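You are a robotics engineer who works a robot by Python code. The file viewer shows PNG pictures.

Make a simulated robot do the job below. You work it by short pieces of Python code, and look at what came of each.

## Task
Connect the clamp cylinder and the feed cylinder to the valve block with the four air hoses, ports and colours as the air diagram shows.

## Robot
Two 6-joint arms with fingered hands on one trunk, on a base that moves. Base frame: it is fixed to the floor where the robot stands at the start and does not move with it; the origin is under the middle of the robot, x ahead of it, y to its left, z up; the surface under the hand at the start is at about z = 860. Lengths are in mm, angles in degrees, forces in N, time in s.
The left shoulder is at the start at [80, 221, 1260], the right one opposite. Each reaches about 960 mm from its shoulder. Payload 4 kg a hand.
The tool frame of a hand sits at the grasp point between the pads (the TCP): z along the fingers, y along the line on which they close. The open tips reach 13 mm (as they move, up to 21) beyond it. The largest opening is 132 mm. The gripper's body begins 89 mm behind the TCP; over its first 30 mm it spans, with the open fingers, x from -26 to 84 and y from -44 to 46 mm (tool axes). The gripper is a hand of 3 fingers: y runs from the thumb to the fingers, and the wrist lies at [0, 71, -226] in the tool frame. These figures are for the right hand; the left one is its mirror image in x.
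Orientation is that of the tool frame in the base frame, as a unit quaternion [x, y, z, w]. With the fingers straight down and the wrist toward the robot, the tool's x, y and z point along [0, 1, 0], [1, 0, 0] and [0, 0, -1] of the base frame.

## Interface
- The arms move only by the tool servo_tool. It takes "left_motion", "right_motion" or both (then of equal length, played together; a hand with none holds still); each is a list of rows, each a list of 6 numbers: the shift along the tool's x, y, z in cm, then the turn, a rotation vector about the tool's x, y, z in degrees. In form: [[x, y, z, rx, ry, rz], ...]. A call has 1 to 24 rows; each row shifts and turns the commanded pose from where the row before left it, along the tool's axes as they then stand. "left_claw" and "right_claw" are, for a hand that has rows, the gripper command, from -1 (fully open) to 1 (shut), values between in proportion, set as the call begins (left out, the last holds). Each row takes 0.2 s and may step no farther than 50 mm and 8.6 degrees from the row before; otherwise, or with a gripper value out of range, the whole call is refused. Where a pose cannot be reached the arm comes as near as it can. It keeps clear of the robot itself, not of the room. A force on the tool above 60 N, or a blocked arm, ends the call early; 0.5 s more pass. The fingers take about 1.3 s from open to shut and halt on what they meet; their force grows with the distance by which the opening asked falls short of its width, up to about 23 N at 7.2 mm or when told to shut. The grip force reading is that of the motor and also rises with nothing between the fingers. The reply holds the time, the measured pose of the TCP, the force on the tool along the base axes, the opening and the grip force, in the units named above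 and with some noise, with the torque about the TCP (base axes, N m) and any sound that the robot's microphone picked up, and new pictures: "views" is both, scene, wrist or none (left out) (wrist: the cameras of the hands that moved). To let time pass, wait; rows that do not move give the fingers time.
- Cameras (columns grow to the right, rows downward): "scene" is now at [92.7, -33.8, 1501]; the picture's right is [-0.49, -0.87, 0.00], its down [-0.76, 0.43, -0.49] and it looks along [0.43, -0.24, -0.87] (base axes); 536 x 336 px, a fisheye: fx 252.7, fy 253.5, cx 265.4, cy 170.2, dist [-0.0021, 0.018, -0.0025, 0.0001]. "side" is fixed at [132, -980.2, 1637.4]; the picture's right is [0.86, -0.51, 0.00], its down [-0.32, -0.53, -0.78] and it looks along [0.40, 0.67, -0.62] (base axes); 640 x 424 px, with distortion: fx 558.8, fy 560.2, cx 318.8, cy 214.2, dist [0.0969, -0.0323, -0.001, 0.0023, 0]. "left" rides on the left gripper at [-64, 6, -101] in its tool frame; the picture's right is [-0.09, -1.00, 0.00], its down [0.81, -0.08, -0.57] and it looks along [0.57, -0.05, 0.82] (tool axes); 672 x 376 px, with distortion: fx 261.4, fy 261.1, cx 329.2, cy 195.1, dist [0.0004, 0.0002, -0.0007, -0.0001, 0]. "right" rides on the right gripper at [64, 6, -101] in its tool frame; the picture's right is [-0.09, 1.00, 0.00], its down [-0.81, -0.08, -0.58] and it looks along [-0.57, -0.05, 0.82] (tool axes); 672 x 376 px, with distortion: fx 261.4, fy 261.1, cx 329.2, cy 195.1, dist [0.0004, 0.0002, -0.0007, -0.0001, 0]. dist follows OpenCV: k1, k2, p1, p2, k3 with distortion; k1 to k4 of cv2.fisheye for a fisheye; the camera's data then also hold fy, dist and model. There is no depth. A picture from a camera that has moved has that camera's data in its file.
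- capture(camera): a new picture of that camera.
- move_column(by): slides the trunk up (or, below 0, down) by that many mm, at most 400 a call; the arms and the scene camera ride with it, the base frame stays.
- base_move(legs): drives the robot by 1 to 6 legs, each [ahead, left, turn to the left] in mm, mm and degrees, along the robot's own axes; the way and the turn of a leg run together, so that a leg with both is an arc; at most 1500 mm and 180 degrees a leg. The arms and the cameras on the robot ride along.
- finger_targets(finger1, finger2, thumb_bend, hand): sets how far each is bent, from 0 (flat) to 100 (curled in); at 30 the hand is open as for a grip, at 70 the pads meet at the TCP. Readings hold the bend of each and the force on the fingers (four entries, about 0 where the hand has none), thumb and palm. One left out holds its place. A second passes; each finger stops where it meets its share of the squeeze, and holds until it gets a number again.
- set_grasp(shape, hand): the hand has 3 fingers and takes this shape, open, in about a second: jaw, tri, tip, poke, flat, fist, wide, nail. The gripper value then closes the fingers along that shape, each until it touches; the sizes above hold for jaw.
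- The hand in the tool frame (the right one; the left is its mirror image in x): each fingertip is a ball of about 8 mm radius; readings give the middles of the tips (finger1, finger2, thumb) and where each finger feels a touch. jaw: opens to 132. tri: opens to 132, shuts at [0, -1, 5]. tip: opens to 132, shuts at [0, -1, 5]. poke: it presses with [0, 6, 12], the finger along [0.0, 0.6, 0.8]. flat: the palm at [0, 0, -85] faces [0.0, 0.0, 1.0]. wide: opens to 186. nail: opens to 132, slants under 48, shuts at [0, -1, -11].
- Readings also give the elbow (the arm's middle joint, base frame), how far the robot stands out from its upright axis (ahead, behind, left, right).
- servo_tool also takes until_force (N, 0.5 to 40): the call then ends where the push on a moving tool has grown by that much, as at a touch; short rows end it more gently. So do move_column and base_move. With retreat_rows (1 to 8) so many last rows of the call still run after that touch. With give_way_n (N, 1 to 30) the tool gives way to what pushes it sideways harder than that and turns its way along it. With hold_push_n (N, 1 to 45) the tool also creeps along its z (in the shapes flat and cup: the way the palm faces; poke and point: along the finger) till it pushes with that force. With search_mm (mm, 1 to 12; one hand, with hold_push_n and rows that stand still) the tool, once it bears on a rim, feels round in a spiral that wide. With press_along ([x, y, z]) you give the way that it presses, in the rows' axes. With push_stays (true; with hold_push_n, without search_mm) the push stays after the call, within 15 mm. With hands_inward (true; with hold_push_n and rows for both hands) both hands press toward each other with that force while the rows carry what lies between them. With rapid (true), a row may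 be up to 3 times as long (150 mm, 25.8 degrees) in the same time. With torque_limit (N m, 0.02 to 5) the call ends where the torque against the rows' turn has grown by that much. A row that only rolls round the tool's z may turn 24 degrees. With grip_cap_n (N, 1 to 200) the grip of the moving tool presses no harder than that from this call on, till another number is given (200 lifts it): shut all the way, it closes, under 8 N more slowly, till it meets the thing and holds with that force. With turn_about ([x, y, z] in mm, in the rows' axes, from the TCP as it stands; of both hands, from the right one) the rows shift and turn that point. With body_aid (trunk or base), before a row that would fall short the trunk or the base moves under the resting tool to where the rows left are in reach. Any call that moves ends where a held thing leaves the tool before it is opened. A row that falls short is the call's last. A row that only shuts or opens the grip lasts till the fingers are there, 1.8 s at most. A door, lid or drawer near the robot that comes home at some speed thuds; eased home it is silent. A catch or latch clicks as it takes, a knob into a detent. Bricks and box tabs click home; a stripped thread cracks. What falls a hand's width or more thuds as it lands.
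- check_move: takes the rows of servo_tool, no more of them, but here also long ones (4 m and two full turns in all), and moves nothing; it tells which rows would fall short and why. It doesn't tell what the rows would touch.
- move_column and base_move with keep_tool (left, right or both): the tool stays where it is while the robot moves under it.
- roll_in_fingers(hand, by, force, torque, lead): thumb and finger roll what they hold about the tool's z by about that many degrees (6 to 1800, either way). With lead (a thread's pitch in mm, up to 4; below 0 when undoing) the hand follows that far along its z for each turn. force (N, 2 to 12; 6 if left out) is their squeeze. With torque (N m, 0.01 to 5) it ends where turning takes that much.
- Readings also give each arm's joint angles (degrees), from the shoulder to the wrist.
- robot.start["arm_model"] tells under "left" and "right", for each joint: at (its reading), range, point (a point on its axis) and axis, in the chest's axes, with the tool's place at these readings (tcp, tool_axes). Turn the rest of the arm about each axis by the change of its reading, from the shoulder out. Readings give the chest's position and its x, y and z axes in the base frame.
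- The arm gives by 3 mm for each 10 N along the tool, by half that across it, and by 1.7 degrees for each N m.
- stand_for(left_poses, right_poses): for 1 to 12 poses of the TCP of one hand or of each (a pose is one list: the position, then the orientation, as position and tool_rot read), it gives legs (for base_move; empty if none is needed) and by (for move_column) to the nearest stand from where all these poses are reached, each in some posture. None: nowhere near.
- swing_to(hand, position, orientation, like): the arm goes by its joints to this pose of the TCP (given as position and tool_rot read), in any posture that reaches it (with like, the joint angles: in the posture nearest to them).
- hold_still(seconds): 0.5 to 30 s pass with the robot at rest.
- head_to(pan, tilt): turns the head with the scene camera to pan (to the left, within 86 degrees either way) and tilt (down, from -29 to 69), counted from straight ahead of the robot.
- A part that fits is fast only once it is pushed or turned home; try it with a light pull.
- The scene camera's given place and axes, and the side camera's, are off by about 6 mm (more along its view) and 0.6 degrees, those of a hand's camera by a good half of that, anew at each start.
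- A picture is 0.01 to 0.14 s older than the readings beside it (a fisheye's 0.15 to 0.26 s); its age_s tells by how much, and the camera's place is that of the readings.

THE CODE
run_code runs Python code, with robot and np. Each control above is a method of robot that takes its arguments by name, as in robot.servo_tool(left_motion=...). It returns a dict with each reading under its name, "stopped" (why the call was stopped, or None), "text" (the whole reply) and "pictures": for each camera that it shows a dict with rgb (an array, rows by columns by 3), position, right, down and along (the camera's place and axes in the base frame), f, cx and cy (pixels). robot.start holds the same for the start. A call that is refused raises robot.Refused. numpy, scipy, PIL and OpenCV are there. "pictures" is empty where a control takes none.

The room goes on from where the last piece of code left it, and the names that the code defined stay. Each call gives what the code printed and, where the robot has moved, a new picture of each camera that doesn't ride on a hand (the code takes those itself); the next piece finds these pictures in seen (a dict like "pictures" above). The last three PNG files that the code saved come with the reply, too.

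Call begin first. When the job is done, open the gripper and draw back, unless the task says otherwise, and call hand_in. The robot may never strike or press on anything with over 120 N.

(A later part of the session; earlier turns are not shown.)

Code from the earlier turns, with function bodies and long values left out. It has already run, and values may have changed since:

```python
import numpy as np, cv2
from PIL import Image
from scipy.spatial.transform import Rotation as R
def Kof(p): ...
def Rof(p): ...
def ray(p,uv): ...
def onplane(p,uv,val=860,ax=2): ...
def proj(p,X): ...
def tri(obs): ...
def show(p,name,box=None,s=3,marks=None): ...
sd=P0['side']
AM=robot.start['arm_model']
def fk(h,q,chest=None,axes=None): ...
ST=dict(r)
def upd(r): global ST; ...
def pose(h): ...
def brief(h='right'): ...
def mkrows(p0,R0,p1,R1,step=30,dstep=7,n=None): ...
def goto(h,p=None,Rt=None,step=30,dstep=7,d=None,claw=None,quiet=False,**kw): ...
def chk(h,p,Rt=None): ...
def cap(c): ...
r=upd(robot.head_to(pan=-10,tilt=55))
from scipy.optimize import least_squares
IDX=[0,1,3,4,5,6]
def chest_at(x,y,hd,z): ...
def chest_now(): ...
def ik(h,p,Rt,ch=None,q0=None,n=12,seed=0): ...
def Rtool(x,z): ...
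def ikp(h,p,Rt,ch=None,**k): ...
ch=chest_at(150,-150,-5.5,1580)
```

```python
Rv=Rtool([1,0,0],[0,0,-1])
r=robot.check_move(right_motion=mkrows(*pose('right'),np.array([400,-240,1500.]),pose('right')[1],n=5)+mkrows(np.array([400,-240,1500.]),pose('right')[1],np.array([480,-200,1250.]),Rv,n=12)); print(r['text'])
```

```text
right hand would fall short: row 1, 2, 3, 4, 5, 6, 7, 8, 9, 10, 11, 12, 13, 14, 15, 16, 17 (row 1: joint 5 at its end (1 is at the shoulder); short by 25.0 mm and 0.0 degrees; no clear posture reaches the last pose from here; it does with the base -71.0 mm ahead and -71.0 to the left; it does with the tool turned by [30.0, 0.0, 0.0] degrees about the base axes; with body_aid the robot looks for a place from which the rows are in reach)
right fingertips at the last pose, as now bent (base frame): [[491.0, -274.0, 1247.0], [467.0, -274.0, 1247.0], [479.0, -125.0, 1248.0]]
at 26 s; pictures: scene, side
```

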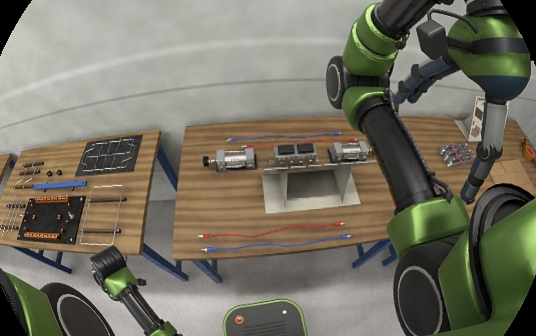

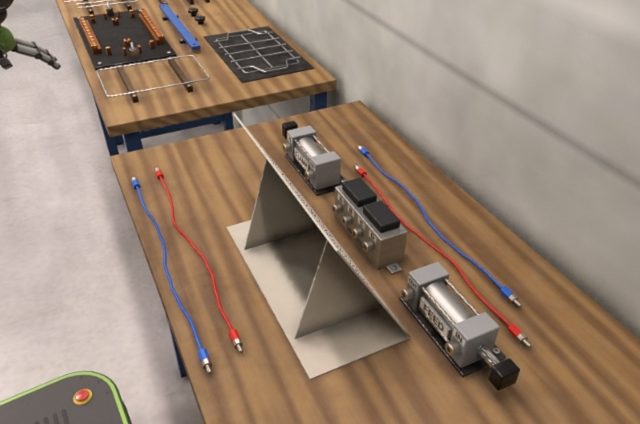

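```python
def swing(h,p,Rt,like=None):
    a=dict(hand=h,position=[float(x) for x in p],orientation=[float(x) for x in Rt.as_quat()])
    if like is not None: a['like']=[float(x) for x in like]
    r=upd(robot.swing_to(**a)); brief(h); return r
Rs=Rtool([1,0,0],[0.35,0,-1])
s=ikp('right',[520,-170,1230],Rs)
```

```text
q [   2.4   23.1    0.   107.3   43.2 -107.3  102.5] elbow [ 160.7 -228.5 1250.4] wrist [ 445.5 -240.7 1442.9]
   q [   2.3   23.1    0.   107.3 -136.9  107.3  -77.5] elbow [ 160.6 -228.4 1250.3] wrist [ 445.4 -240.7 1442.9]
at 26 s; pictures: none, as the robot has not moved
```

```python
swing('right',[520,-170,1230],Rs,like=[2.4,23,0,107,43,-107,102])
```

```text
t 33.0 right pos [ 520.1 -170.7 1230.6] q [   2.3   23.1    0.   107.7   43.3 -107.7  102.7] F [ 0.1  0.4 -0.4] M [-0.01, -0.04, -0.01] gap 132.2 gf 0.1 stop None
at 33 s; pictures: scene, side
```

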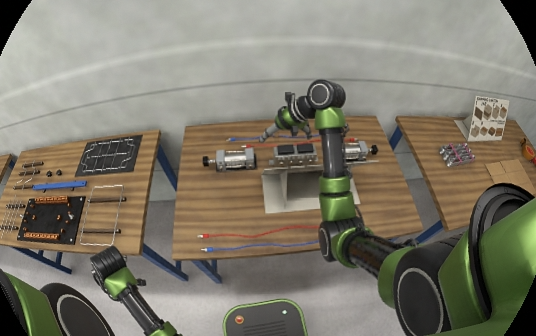

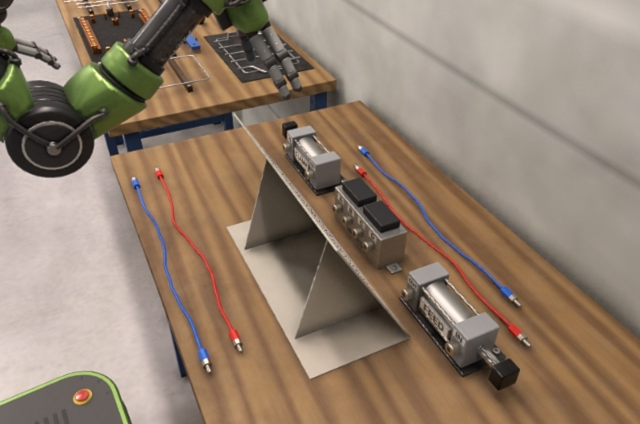

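```python
r=upd(robot.base_move(legs=[[0,-200,0],[0,0,-5.3],[230,0,0]])); print(r['stopped'],r['robot x, y, heading'],r['stands out']); brief('right');brief('left')
p=cap('right'); show(p,'a',s=2)
```

```text
None [127.2, -221.8, -5.7] [668.0, 290.0, 447.0, 300.0]
t 37.2 right pos [ 733.5 -450.5 1228.7] q [   2.3   23.2    0.   107.6   43.2 -107.6  102.7] F [-0.3 -0.1 -0.6] M [0.01, -0.03, 0.01] gap 132.2 gf 0.0 stop None
t 37.2 left pos [ 453.1  177.3 1049.7] q [  33.1  -22.9    0.   128.1  -28.4 -110.8  -34.9] F [0.4 0.8 0.5] M [0.0, -0.01, 0.0] gap 131.5 gf 0.1 stop None
at 37 s; pictures: scene, side, a.png
```

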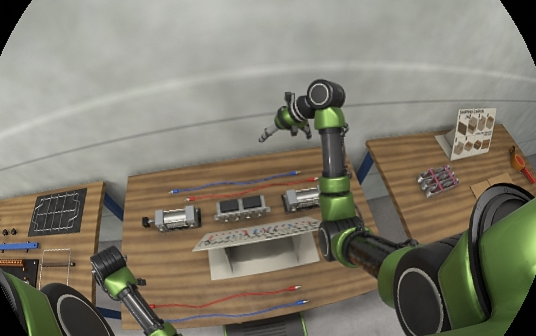

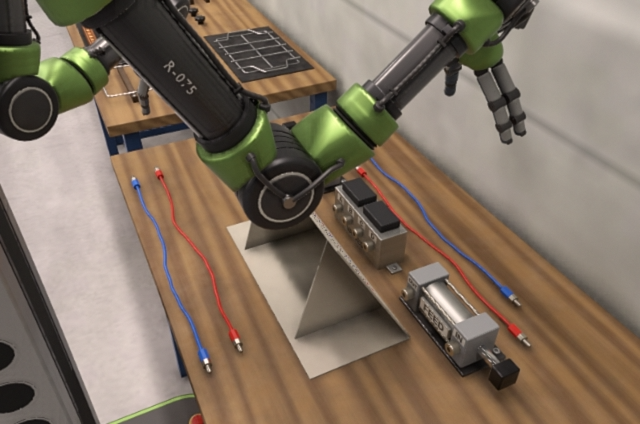

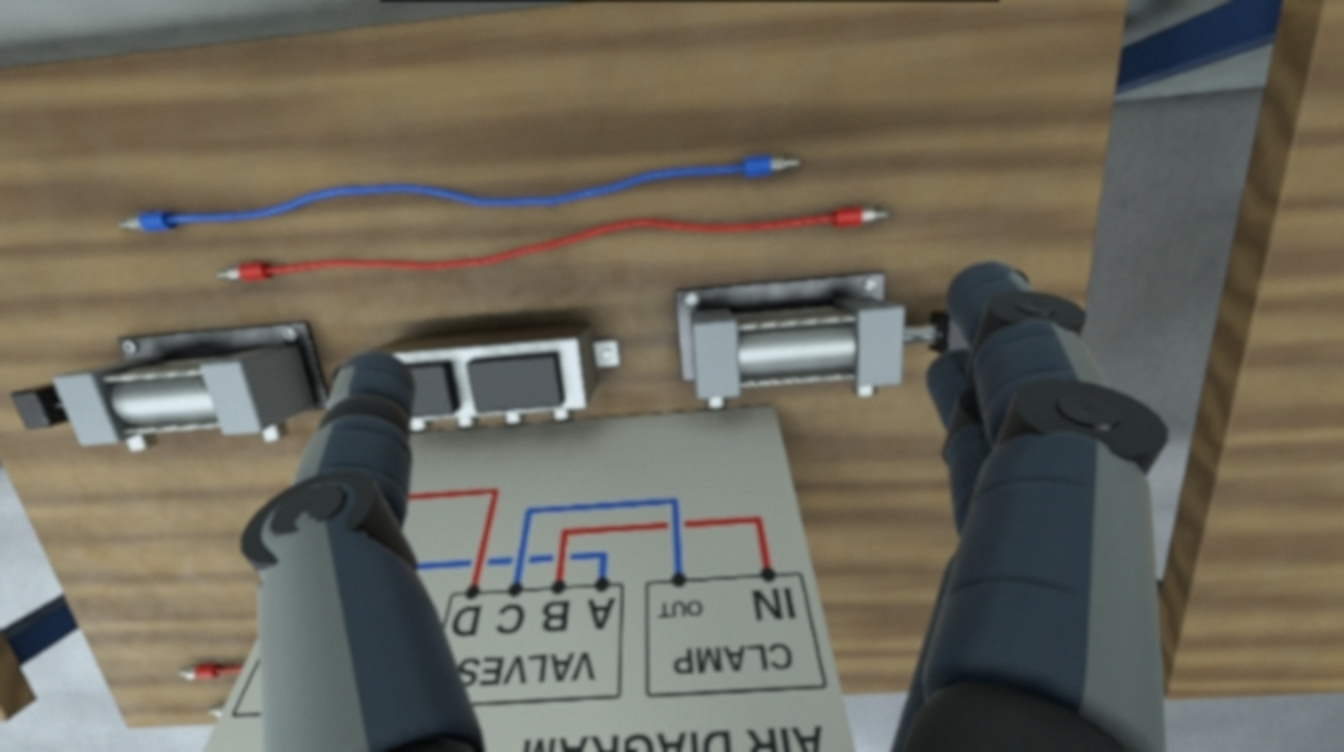

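```python
V=[p]
goto('right',[740,-290,1200],Rtool([1,-0.1,0],[0.25,0,-1]))
p=cap('right');V.append(p)
Image.fromarray(p['rgb'][::-1,::-1]).resize((1344,752),Image.BICUBIC).save('a.png')
goto('right',[750,-170,1200],Rtool([1,-0.1,0],[0.25,0,-1]))
p=cap('right');V.append(p)
Image.fromarray(p['rgb'][::-1,::-1]).resize((1344,752),Image.BICUBIC).save('b.png')
```

```text
t 39.1 right pos [ 738.5 -289.7 1202. ] q [-16.   25.2   0.   99.6  35.8 -96.7 114.3] F [0.5 0.  0.2] M [-0.02, 0.0, 0.02] gap 132.2 gf 0.1 stop None
  >> ["right joints allow a turn about the tool's z of: [60.0, -30.0]"]
t 41.0 right pos [ 751.5 -169.4 1200. ] q [-28.1  31.3   0.   88.9  29.4 -87.1 120.9] F [-0.4  0.7 -0.2] M [-0.03, -0.04, 0.04] gap 132.2 gf 0.0 stop None
  >> ["right joints allow a turn about the tool's z of: [50.0, -50.0]"]
at 41 s; pictures: scene, side, a.png, b.png
```

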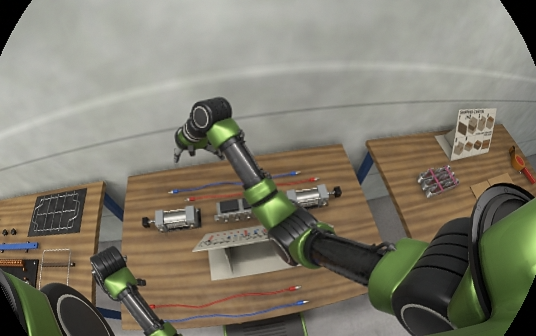

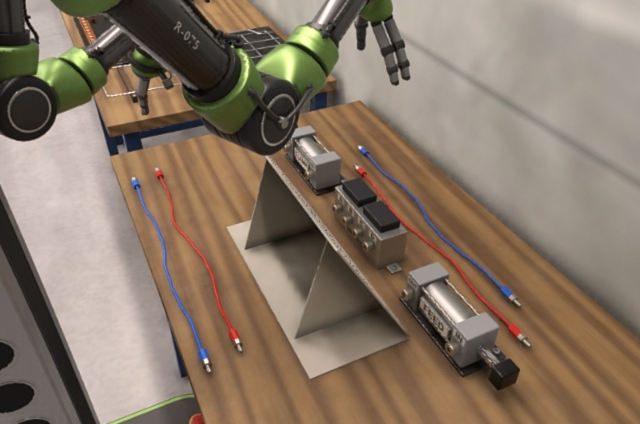

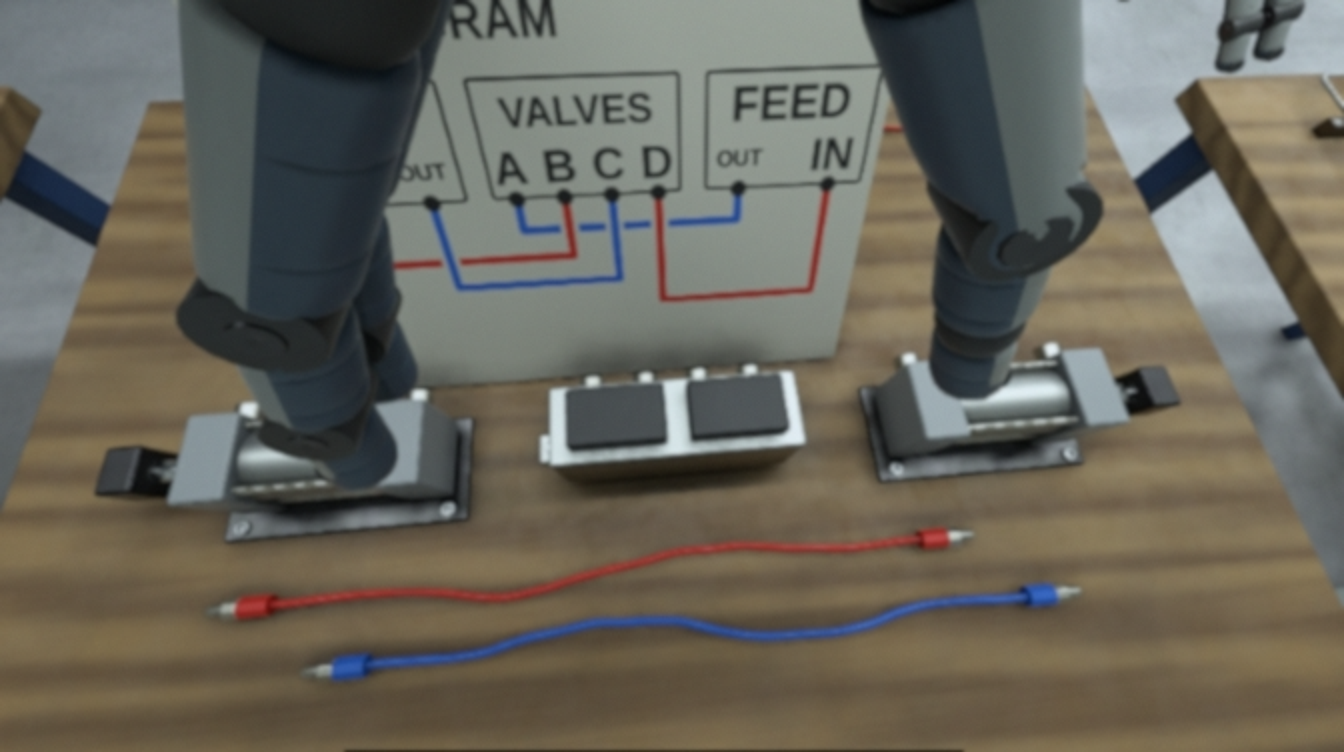

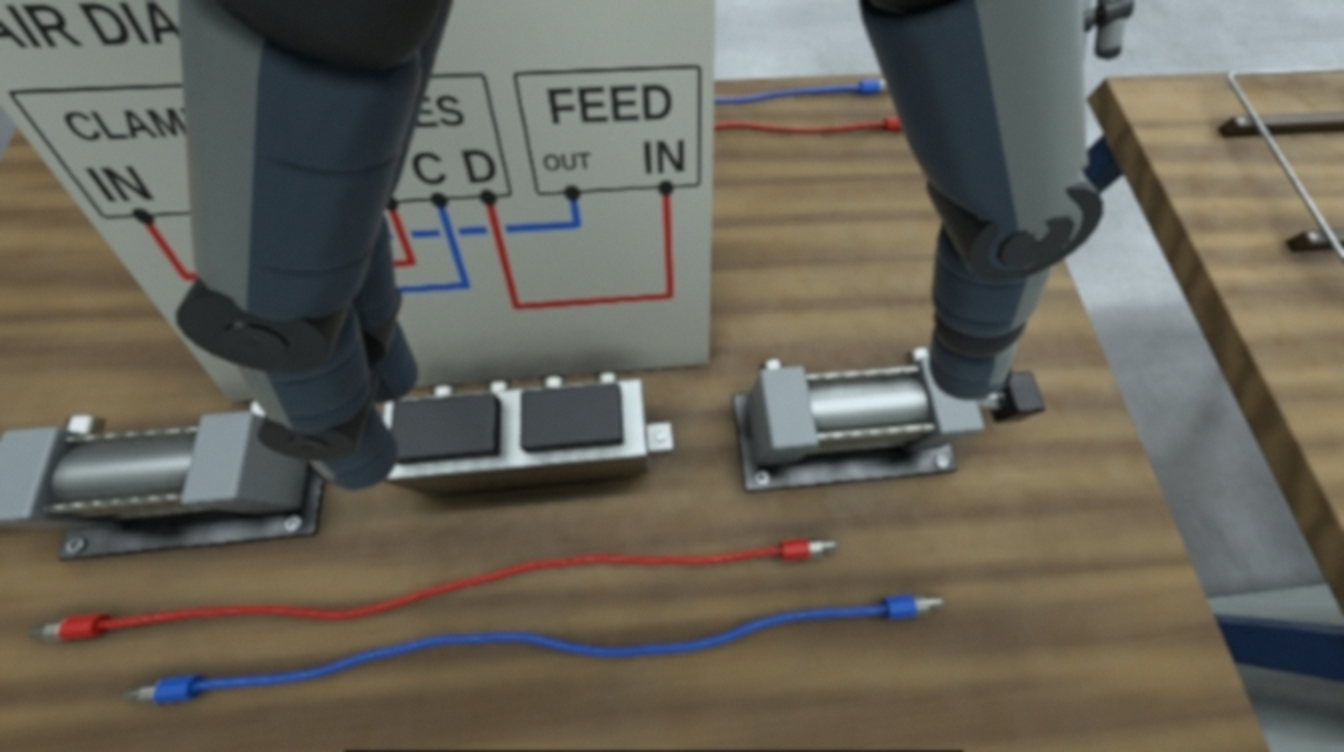

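```python
def U(X,Y,s=2,box=(0,0)): return np.array([(X+.5)/s-.5+box[0],(Y+.5)/s-.5+box[1]])
def UF(X,Y): return np.array([671,375])-U(X,Y)
F={'standFL':[(V[1],UF(835,356)),(V[2],UF(709,363))],
'standFR':[(V[0],U(775,407)),(V[2],UF(236,398))],
'A':[(V[1],UF(751,365)),(V[2],UF(607,373)),(V[0],U(417,431))],
'B':[(V[1],UF(698,368)),(V[2],UF(553,377)),(V[0],U(465,427))],
'C':[(V[1],UF(645,372)),(V[2],UF(499,381)),(V[0],U(513,424))],
'D':[(V[1],UF(592,376)),(V[2],UF(442,386)),(V[0],U(561,420))],
'cIN':[(V[1],UF(1050,343)),(V[2],UF(921,349)),(V[0],U(136,450))],
'cOUT':[(V[1],UF(907,353)),(V[2],UF(772,360)),(V[0],U(271,441))],
'fOUT':[(V[1],UF(419,390)),(V[0],U(716,407))],
'fIN':[(V[1],UF(250,402)),(V[2],UF(83,416)),(V[0],U(866,396))],
'red2L':[(V[1],UF(933,539)),(V[2],UF(794,549)),(V[0],U(254,271))],
'red2Ltip':[(V[1],UF(974,536)),(V[2],UF(837,546)),(V[0],U(217,274))],
'red2R':[(V[1],UF(253,607)),(V[2],UF(80,628)),(V[0],U(848,217))],
'blue2L':[(V[1],UF(1040,596)),(V[2],UF(901,607)),(V[0],U(153,221))],
'blue2R':[(V[1],UF(351,668)),(V[2],UF(176,689)),(V[0],U(757,166))],
'valvetopL':[(V[1],UF(793,371)),(V[2],UF(640,380))],
'dia C':[(V[1],UF(612,194)),(V[2],UF(439,200)),(V[0],U(515,588))],
'dia feedbox':[(V[1],UF(708,72)),(V[2],UF(516,74))],
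}
for k,o in F.items():
    X,e=tri(o);print(k,X,np.array(e))
sc2=seen['scene'];show(sc2,'a',box=(120,130,380,336),s=5)
show(seen['side'],'b',box=(200,100,540,424),s=4)
```

```text
standFL [ 628.2 -106.9  862.4] [1.1 1.1]
standFR [ 582.2 -528.4  846.2] [2.5 2.5]
A [ 637.7 -198.7  904.7] [1.2 1.6 0.4]
B [ 632.9 -242.8  903.2] [0.8 1.7 0.9]
C [ 628.  -286.6  901.5] [1.4 1.8 0.7]
D [ 624.6 -330.8  902.8] [1.1 1.6 0.7]
cIN [664.   66.8 907.5] [0.7 1.7 1.5]
cOUT [650.8 -61.8 905.5] [0.9 1.7 1.2]
fOUT [ 613.8 -469.6  902.9] [0.2 0.2]
fIN [ 598.5 -601.5  897.3] [1.  1.5 0.6]
red2L [801.2 -72.7 862.8] [1.1 2.9 1.8]
red2Ltip [805.4 -36.9 862.3] [1.1 2.5 1.4]
red2R [ 750.9 -610.3  859.5] [1.2 1.9 0.8]
blue2L [859.   -1.1 864.5] [1.4 2.8 1.8]
blue2R [ 806.3 -537.8  859.3] [1.5 2.5 1. ]
valvetopL [ 657.6 -173.8  932.4] [1.1 1.1]
dia C [ 526.4 -292.2 1003.4] [0.6 1.7 1.7]
dia feedbox [ 490.3 -220.1 1067.3] [0.6 0.6]
at 41 s; pictures: a.png, b.png
```

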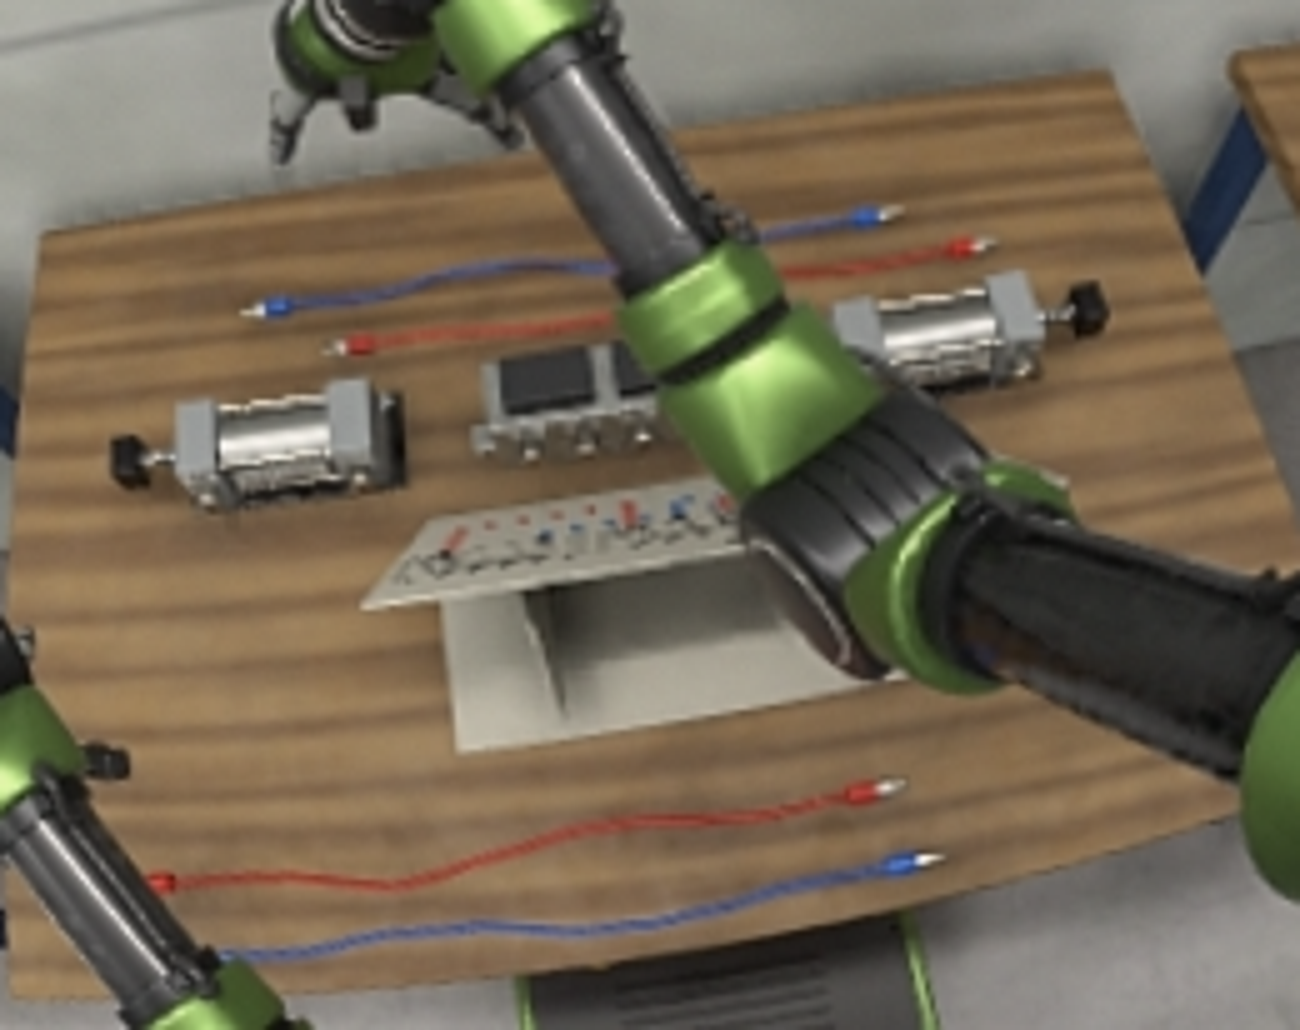

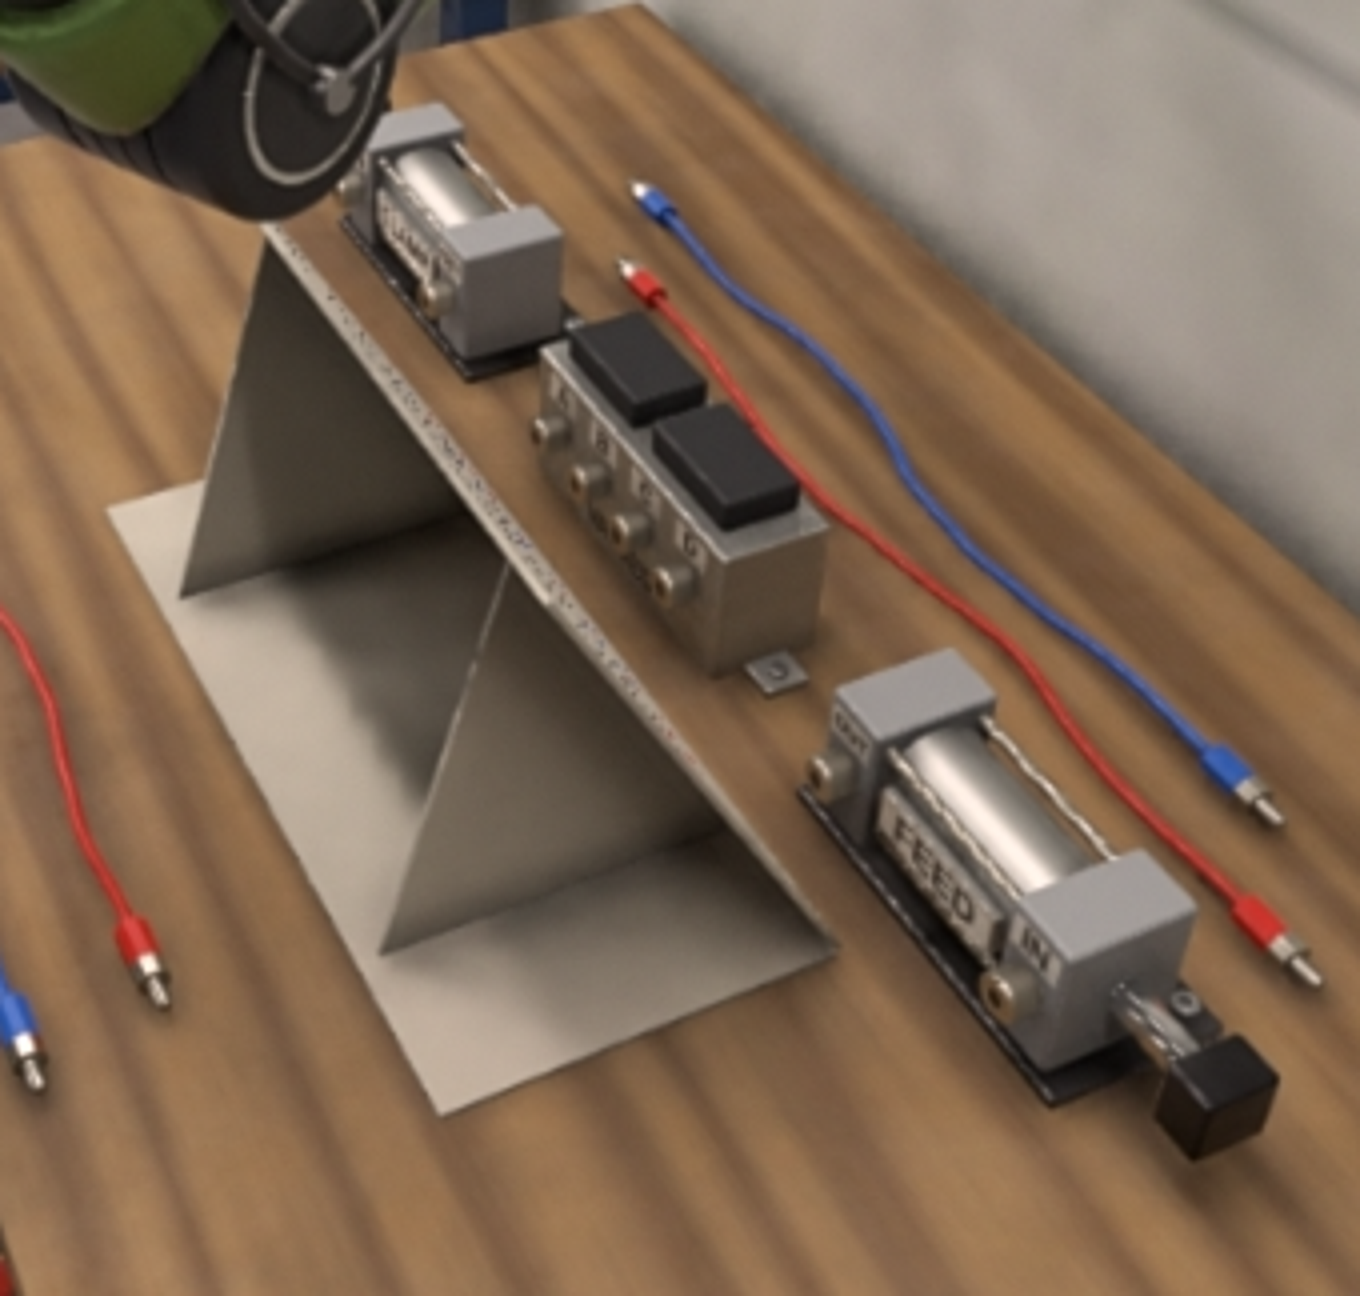

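```python
TH=np.radians(-5.6); RT=R.from_euler('z',TH)
eu=RT.apply([1,0,0]);ev=RT.apply([0,1,0]);ez=np.array([0,0,1.])
def W(u,v=None,z=None): return RT.apply(np.array(u if v is None else [u,v,z],float))
def T(p): return RT.inv().apply(np.array(p,float))
for k,o in F.items(): print(k,T(tri(o)[0]))
sd1=seen['side']
print('topL',[T(x) if i==0 else x for i,x in enumerate(tri([(sc2,U(361,605,5,(120,130))),(sd,np.array([233,113.]))]))])
print('backL',T(onplane(sc2,U(458,751,5,(120,130)))),T(onplane(sd1,U(108,513,4,(200,100)))))
print('frontL',T(onplane(sc2,U(428,520,5,(120,130)))))
print('backR',T(onplane(sd1,U(441,1114,4,(200,100)))),'frontR',T(onplane(sd1,U(838,951,4,(200,100)))))
print('gusset',T(onplane(sd1,U(181,597,4,(200,100)))),T(onplane(sd1,U(381,953,4,(200,100)))))
for a in [(1110,72),(40,232),(10,995),(600,968),(1280,818)]: print('table',T(onplane(sc2,U(*a,5,(120,130)))))
print('chest',T(ST['chest position']))
goto('right',W(600,-235,1270),Rtool(W(1,0,0),W(0.45,0,-1)))
p=cap('right');V.append(p);show(p,'a',s=2)
```

```text
standFL [635.6 -45.1 862.4]
standFR [ 631.  -469.   846.2]
A [ 654.  -135.5  904.7]
B [ 653.6 -179.9  903.2]
C [ 653.  -223.9  901.5]
D [ 653.9 -268.3  902.8]
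cIN [654.3 131.3 907.5]
cOUT [653.7   2.  905.5]
fOUT [ 656.7 -407.4  902.9]
fIN [ 654.3 -540.2  897.3]
red2L [804.5   5.9 862.8]
red2Ltip [805.1  41.9 862.3]
red2R [ 806.9 -534.1  859.5]
blue2L [855.   82.7 864.5]
blue2R [ 855.  -456.5  859.3]
valvetopL [ 671.4 -108.8  932.4]
dia C [ 552.4 -239.5 1003.4]
dia feedbox [ 509.4 -171.2 1067.3]
topL [array([ 486.4,  -44.7, 1132.8]), [4.989087263631789, 4.9890872636319]]
backL [455.6 -45.  860. ] [442.3 -36.3 860. ]
frontL [650.9 -37.5 860. ]
backR [ 448.1 -458.4  860. ] frontR [ 638.9 -456.2  860. ]
gusset [ 455.5 -117.3  860. ] [ 458.1 -373.2  860. ]
table [1016.6 -756.3  860. ]
table [1005.1  361.8  860. ]
table [275.9 346.6 860. ]
table [ 276.5 -129.2  860. ]
table [ 271.9 -659.9  860. ]
chest [ 152.6 -205.4 1578.5]
t 43.8 right pos [ 573.1 -291.5 1268.2] q [ -23.6    6.7    0.   139.8   29.2 -106.4  123.6] F [ 0.7 -0.2 -1.1] M [-0.02, 0.01, 0.0] gap 132.2 gf 0.1 stop None
  >> ["right joints allow a turn about the tool's z of: [50.0, -10.0]"]
at 44 s; pictures: scene, side, a.png
```

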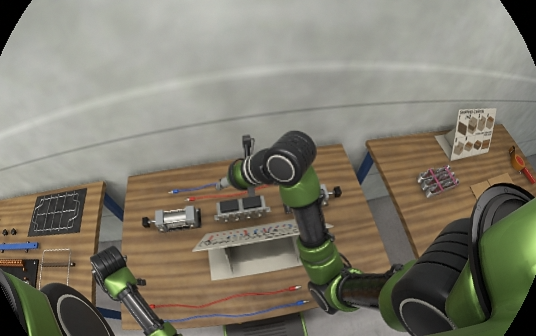

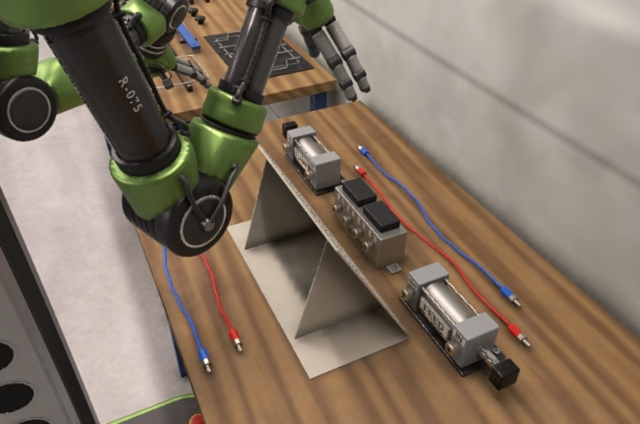

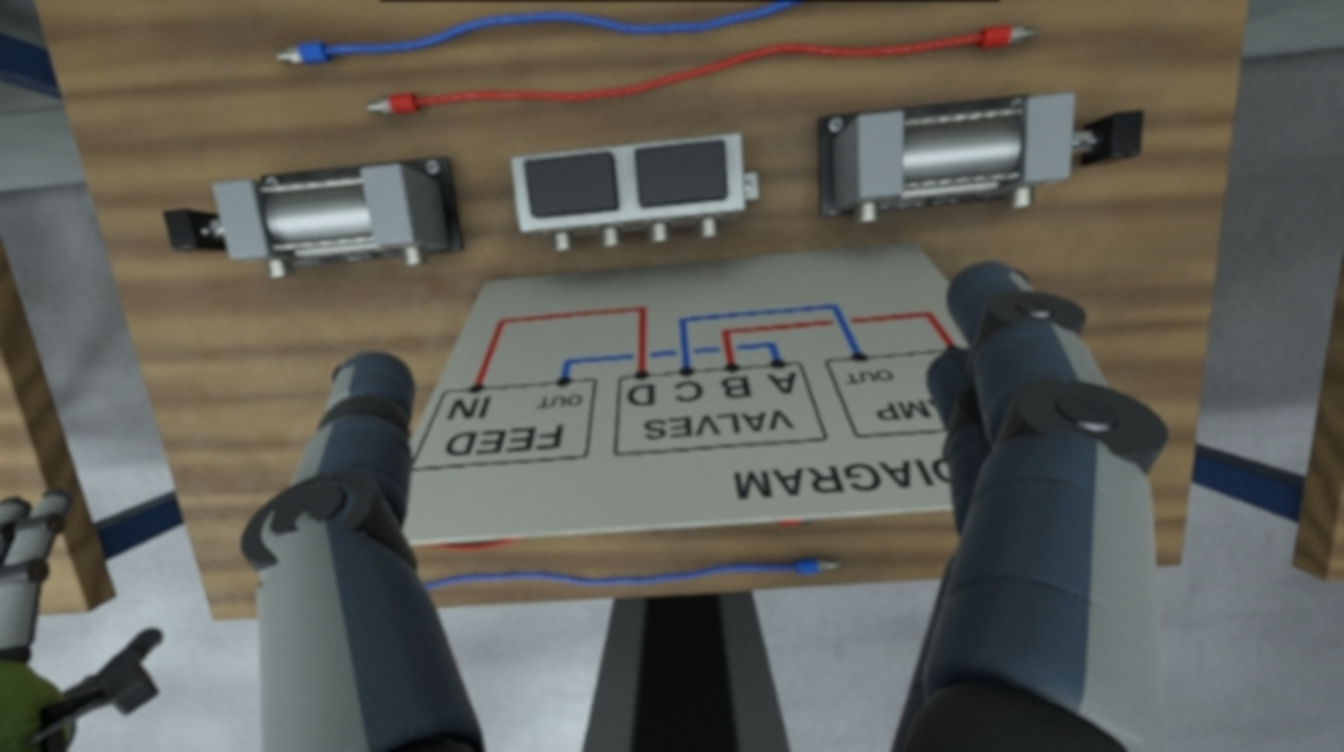

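```python
def base_to(u,v,hd=-5.6,**kw):
    x,y,h=ST['robot x, y, heading']; tgt=W(u,v,0)
    d=R.from_euler('z',-h,degrees=True).apply(tgt-np.array([x,y,0]))
    legs=[[float(d[0]),float(d[1]),0]]
    if abs(hd-h)>1.5: legs.append([0,0,float(hd-h)])
    r=upd(robot.base_move(legs=legs,**kw)); x,y,h=ST['robot x, y, heading']
    print('base',T([x,y,0])[:2],h,r['stopped']); return r
base_to(-40,-170)
zc=W(0.5,0,-0.866); Rc=Rtool(W(0,-1,0),zc)
top=W(488,-252,1119)
ikp('right',top-70*zc,Rc); ikp('right',top+30*zc,Rc); ikp('right',top+30*zc+W(-25,-280,0),Rc)
brief()
print(T(ST['right_position']))
chk('right',top-90*zc,Rc)
```

```text
base [ -39.4 -170.6] -5.8 None
   q [-30.5 -12.5   0.  131.9 145.5  57.6  31.7] elbow [ -33.8 -411.7 1204.6] wrist [ 253.1 -278.  1339.6]
   q [ -30.5  -12.5    0.   131.9  -34.5  -57.6 -148.3] elbow [ -33.7 -411.6 1204.5] wrist [ 253.1 -278.  1339.6]
   q [-25.9  -9.4   0.  114.1 143.   43.1  38.3] elbow [ -16.2 -401.4 1202.7] wrist [ 302.8 -282.9 1253. ]
   q [ -25.9   -9.4    0.   114.2  -37.   -43.1 -141.7] elbow [ -16.2 -401.4 1202.7] wrist [ 302.8 -282.9 1253. ]
   q [ 28.6 -12.6   0.  117.1  40.  -44.4 138.6] elbow [ -31.2 -367.8 1204.7] wrist [ 250.6 -559.2 1253. ]
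   q [  28.6  -12.6    0.   117.  -140.    44.4  -41.4] elbow [ -31.2 -367.8 1204.7] wrist [ 250.6 -559.1 1253. ]
t 46.3 right pos [ 391.7 -236.3 1267.7] q [ -23.6    6.7    0.   139.8   29.3 -106.4  123.6] F [ 0.3 -1.   1.1] M [0.0, 0.01, 0.01] gap 132.2 gf 0.0 stop None
[ 412.9 -196.9 1267.7]
right hand would fall short: row 8, 9, 10 (row 8: joint 6 at its end (1 is at the shoulder); short by 9.0 mm and 11.0 degrees; another posture of the arm reaches the last pose; with body_aid the robot looks for a place from which the rows are in reach)
right fingertips at the last pose, as now bent (base frame): [[352.0, -301.0, 1157.0], [355.0, -277.0, 1157.0], [481.0, -301.0, 1233.0]]
at 46 s; pictures: scene, side
```

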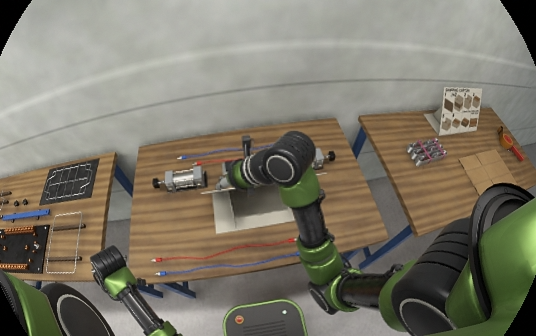

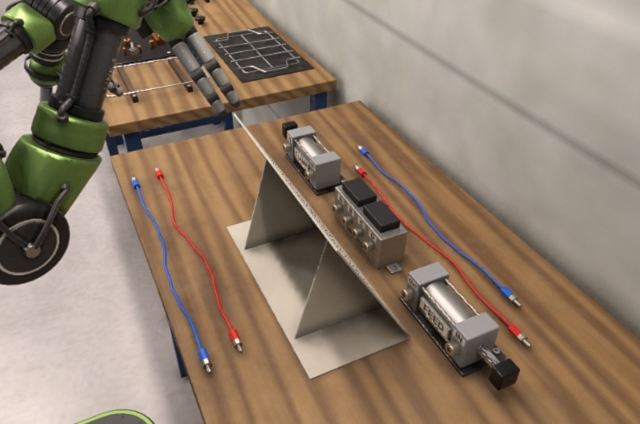

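```python
base_to(-40,120)
for pp in (top-90*zc,top+30*zc,top+30*zc+W(-25,-280,0)): ikp('right',pp,Rc,q0=ST['right_joint angles'])
p0,R0=pose('right'); mid=W(400,-252,1290)
r=robot.check_move(right_motion=mkrows(p0,R0,mid,R0,n=6)+mkrows(mid,R0,top-110*zc,Rc,n=12)); print(r['text'])
```

```text
base [-36.6 114.7] -5.4 None
   q [ 32.5 -11.6   0.  134.2  35.3 -61.1 148.8] elbow [   0.5  -86.5 1204.8] wrist [ 243.1 -277.1 1357. ]
   q [ 26.8  -8.5   0.  113.1  38.  -43.5 140.7] elbow [  15.5 -100.5 1203.3] wrist [ 302.8 -282.9 1253. ]
   q [ 58.3  18.8   0.   80.3  62.5 -64.3 111.1] elbow [  99.4 -250.6 1236.9] wrist [ 250.6 -559.2 1253. ]
right hand would fall short: row 3, 4, 5, 6, 7, 8, 9 (row 3: joint 3, 5 at its end (1 is at the shoulder); short by 56.0 mm and 0.0 degrees; another posture of the arm reaches the last pose; with body_aid the robot looks for a place from which the rows are in reach)
right fingertips at the last pose, as now bent (base frame): [[344.0, -299.0, 1173.0], [347.0, -276.0, 1173.0], [473.0, -300.0, 1248.0]]
at 49 s; pictures: scene, side
```

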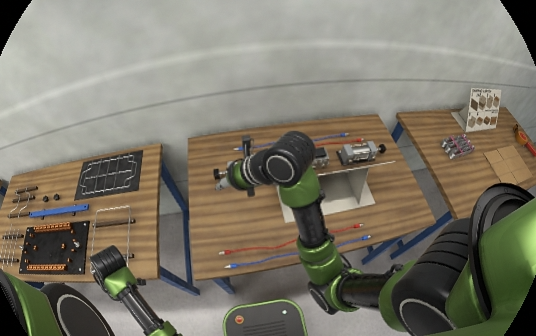

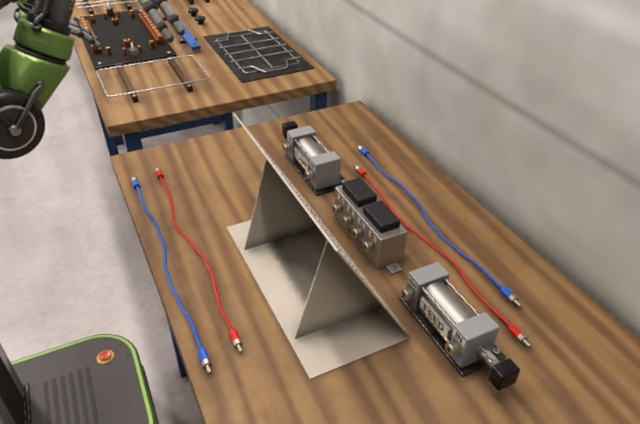

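```python
def jpath(h,q1,dq=5):
    q0=np.array(ST[h+'_joint angles'],float); n=max(1,int(np.ceil(np.abs(q1-q0).max()/dq)))
    ch=chest_now(); out=[]
    for i in range(1,n+1):
        t,Rr,pts=fk(h,q0+(q1-q0)*i/n,*ch); out.append((t,R.from_matrix(Rr),pts))
    return out
def rows_through(h,wps,step=35,dstep=7):
    p0,R0=pose(h); rows=[]
    for w in wps:
        rows+=mkrows(p0,R0,np.array(w[0],float),w[1],step,dstep); p0,R0=np.array(w[0],float),w[1]
    return rows
def play(h,rows,quiet=False,**kw):
    for i in range(0,len(rows),24):
        r=upd(robot.servo_tool(**{h+'_motion':rows[i:i+24]},**kw))
        ex=[l for l in r['text'].split('\n') if not l.startswith(('left_','right_','clock','trunk travel','robot x','stands out','chest ','head pan')) and 'joints allow' not in l]
        if ex: print('  >>',ex)
        if r['stopped']: break
    if not quiet: brief(h)
    return r
def jmove(h,p,Rt,q0=None,dry=False,**kw):
    s=ik(h,np.array(p,float),Rt,q0=ST[h+'_joint angles'] if q0 is None else q0)
    assert s,'no ik'
    path=jpath(h,s[0]); P=np.array([T(a[0]) for a in path])
    print('target q',s[0],'tcp range',P.min(0),P.max(0))
    if dry: return path
    path[-1]=(np.array(p,float),Rt,None)
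    return play(h,rows_through(h,path),**kw)
pa=jmove('right',top-110*zc,Rc,dry=True)
for a in pa[::2]: print(T(a[0]))
```

```text
target q [ 33.7 -11.5   0.  137.3  35.3 -64.3 150. ] tcp range [ 421.7 -252.  1214.3] [ 459.5   60.8 1263.6]
[ 421.7   60.8 1263.6]
[ 442.1    7.8 1251.5]
[ 454.8  -48.1 1240.6]
[ 459.5 -105.8 1231.2]
[ 455.6 -164.6 1223.3]
[ 442.8 -223.2 1216.9]
at 49 s; pictures: none, as the robot has not moved
```

```python
jmove('right',top-110*zc,Rc)
p1=cap('right'); show(p1,'a',s=2,marks=proj(p1,[top,W(488,-42,1119),W(637,-42,860),W(488,-150,1119),W(448,-42,860)]))
```

```text
target q [ 33.7 -11.5   0.  137.3  35.3 -64.3 150. ] tcp range [ 421.7 -252.  1214.3] [ 459.5   60.8 1263.6]
t 54.5 right pos [ 406.2 -292.4 1215.6] q [ 33.7 -11.5   0.  137.6  35.5 -64.5 150.1] F [-0.1 -0.1  0.9] M [0.01, -0.01, -0.02] gap 132.2 gf 0.0 stop None
at 55 s; pictures: scene, side, a.png
```

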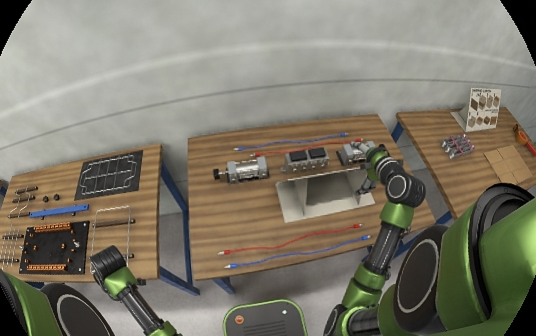

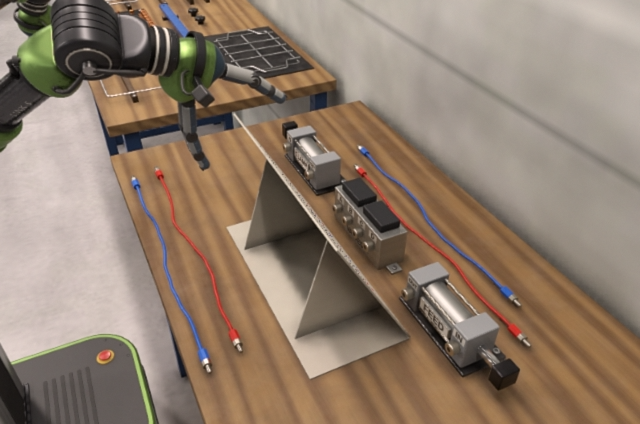

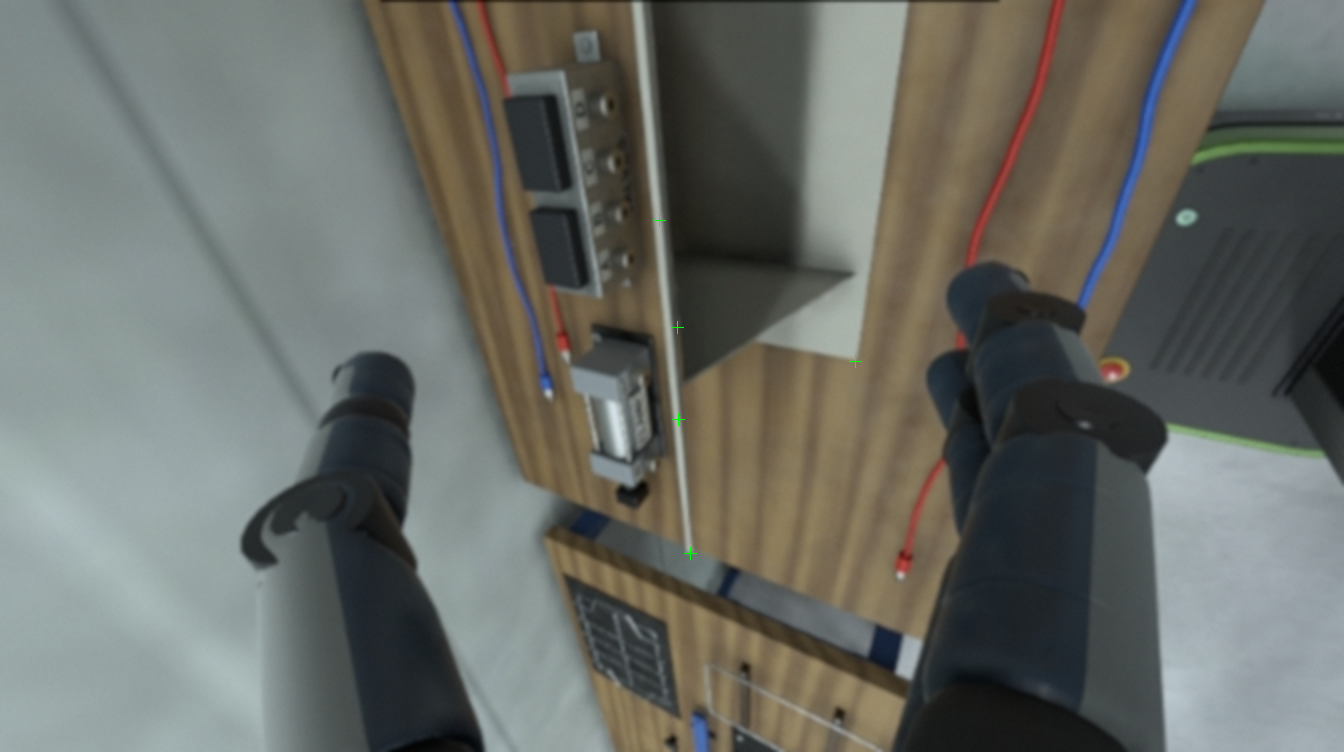

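```python
side_ref=seen['side']
def claw(h,val,n=5,**kw):
    r=upd(robot.servo_tool(**{h+'_motion':[[0]*6]*n,h+'_claw':val},**kw)); return r
claw('right',0.2,4); brief(); print(ST['right_fingertips'])
ncard=W(0.866,0,0.5)
goto('right',top+35*zc+0.5*ncard,Rc,step=20,until_force=4)
p2=cap('right'); show(p2,'a',s=2,marks=proj(p2,[top,W(488,-42,1119),W(637,-42,860),W(488,-150,1119),W(448,-42,860)]))
```

```text
t 56.9 right pos [ 406.4 -292.3 1215.6] q [ 33.6 -11.5   0.  137.6  35.3 -64.5 150.1] F [-0.2  0.3 -0.4] M [-0.03, 0.04, -0.01] gap 52.5 gf 0.0 stop None
[[11.6, 34.3, 4.6], [-12.2, 33.7, 4.3], [0.2, -35.3, 3.7]]
t 63.5 right pos [ 478.5 -299.4 1088.8] q [ 26.5  -8.4   0.  112.4  38.3 -42.9 140.2] F [0.2 0.5 0.5] M [0.02, -0.01, -0.03] gap 52.7 gf 0.0 stop None
  >> ["right joints allow a turn about the tool's z of: [10.0, -110.0]"]
at 64 s; pictures: scene, side, a.png
```

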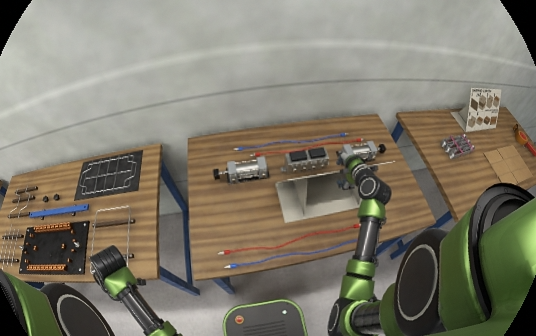

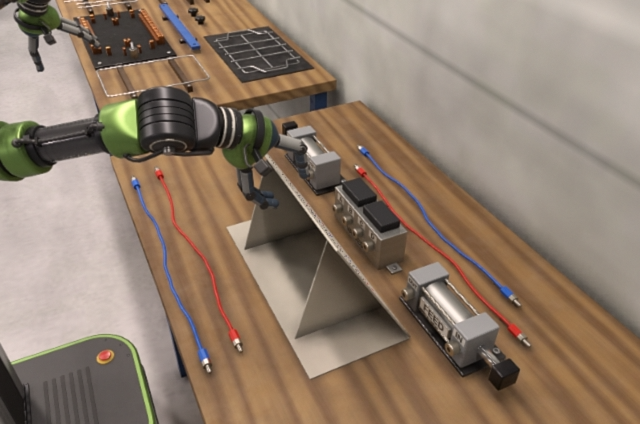

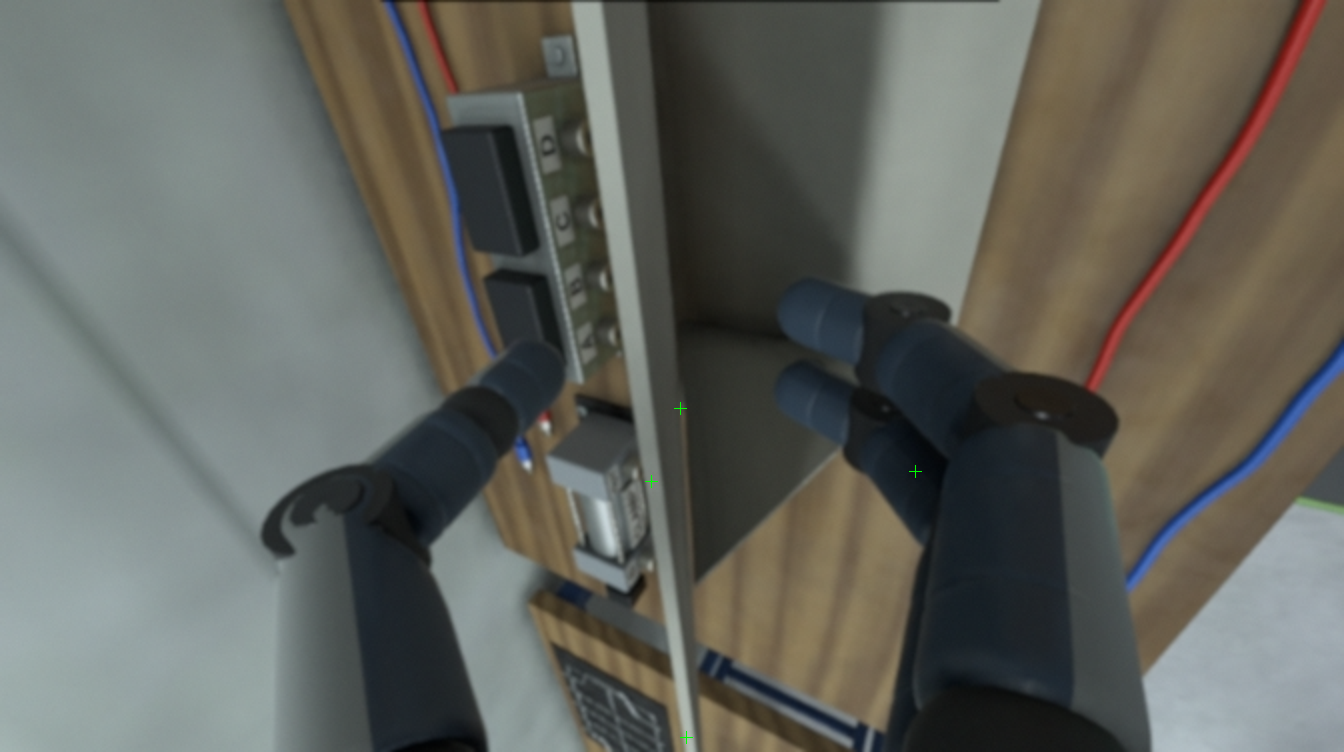

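```python
def hold(s=0.6):
    r=upd(robot.hold_still(seconds=s)); return r
goto('right',d=1.5*ncard)
hold(1); print('F0',T(ST['right_contact_force']),ST['right_moment'])
claw('right',0.75,4); claw('right',1,6); brief(); print(ST['right_fingertips'],ST['right_finger forces']); print(T(ST['right_contact_force']))
standgrip=pose('right'); print(T(standgrip[0]))
goto('right',d=W(-6,0,2),step=2,until_force=8); hold(); print(T(ST['right_position']),T(ST['right_contact_force']),ST['right_moment'])
p2=cap('right'); show(p2,'a',s=2)
```

```text
t 64.1 right pos [ 480.8 -299.9 1087.5] q [ 26.4  -8.1   0.  112.2  38.1 -42.9 140.4] F [-0.3 -0.7 -0.7] M [0.0, -0.01, -0.01] gap 52.7 gf 0.0 stop None
  >> ["right joints allow a turn about the tool's z of: [10.0, -110.0]"]
F0 [ 0.2 -0.5 -0.4] [0.02, 0.03, 0.01]
t 69.1 right pos [ 481.1 -300.  1087.3] q [ 26.4  -8.1   0.  112.1  38.  -42.9 140.4] F [ 0.2 -0.4  0. ] M [0.01, 0.06, 0.01] gap 0.6 gf 22.5 stop None
[[12.5, 6.0, 3.6], [-12.0, 6.5, 4.9], [0.6, -8.4, 3.0]] [10.4, 10.9, 0.0, 0.0, 21.6, 0.0]
[ 0.2 -0.4  0. ]
[ 508.1 -251.6 1087.3]
t 70.4 right pos [ 475.  -300.7 1089.3] q [ 27.   -8.8   0.  113.2  38.4 -43.5 140.1] F [-0.4  0.4 -1.2] M [-0.02, 0.02, 0.01] gap 0.6 gf 23.0 stop None
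  >> ["right joints allow a turn about the tool's z of: [10.0, -110.0]"]
[ 501.8 -252.9 1089.1] [-0.2 -0.6 -2.2] [0.01, 0.05, 0.0]
at 71 s; pictures: scene, side, a.png
```

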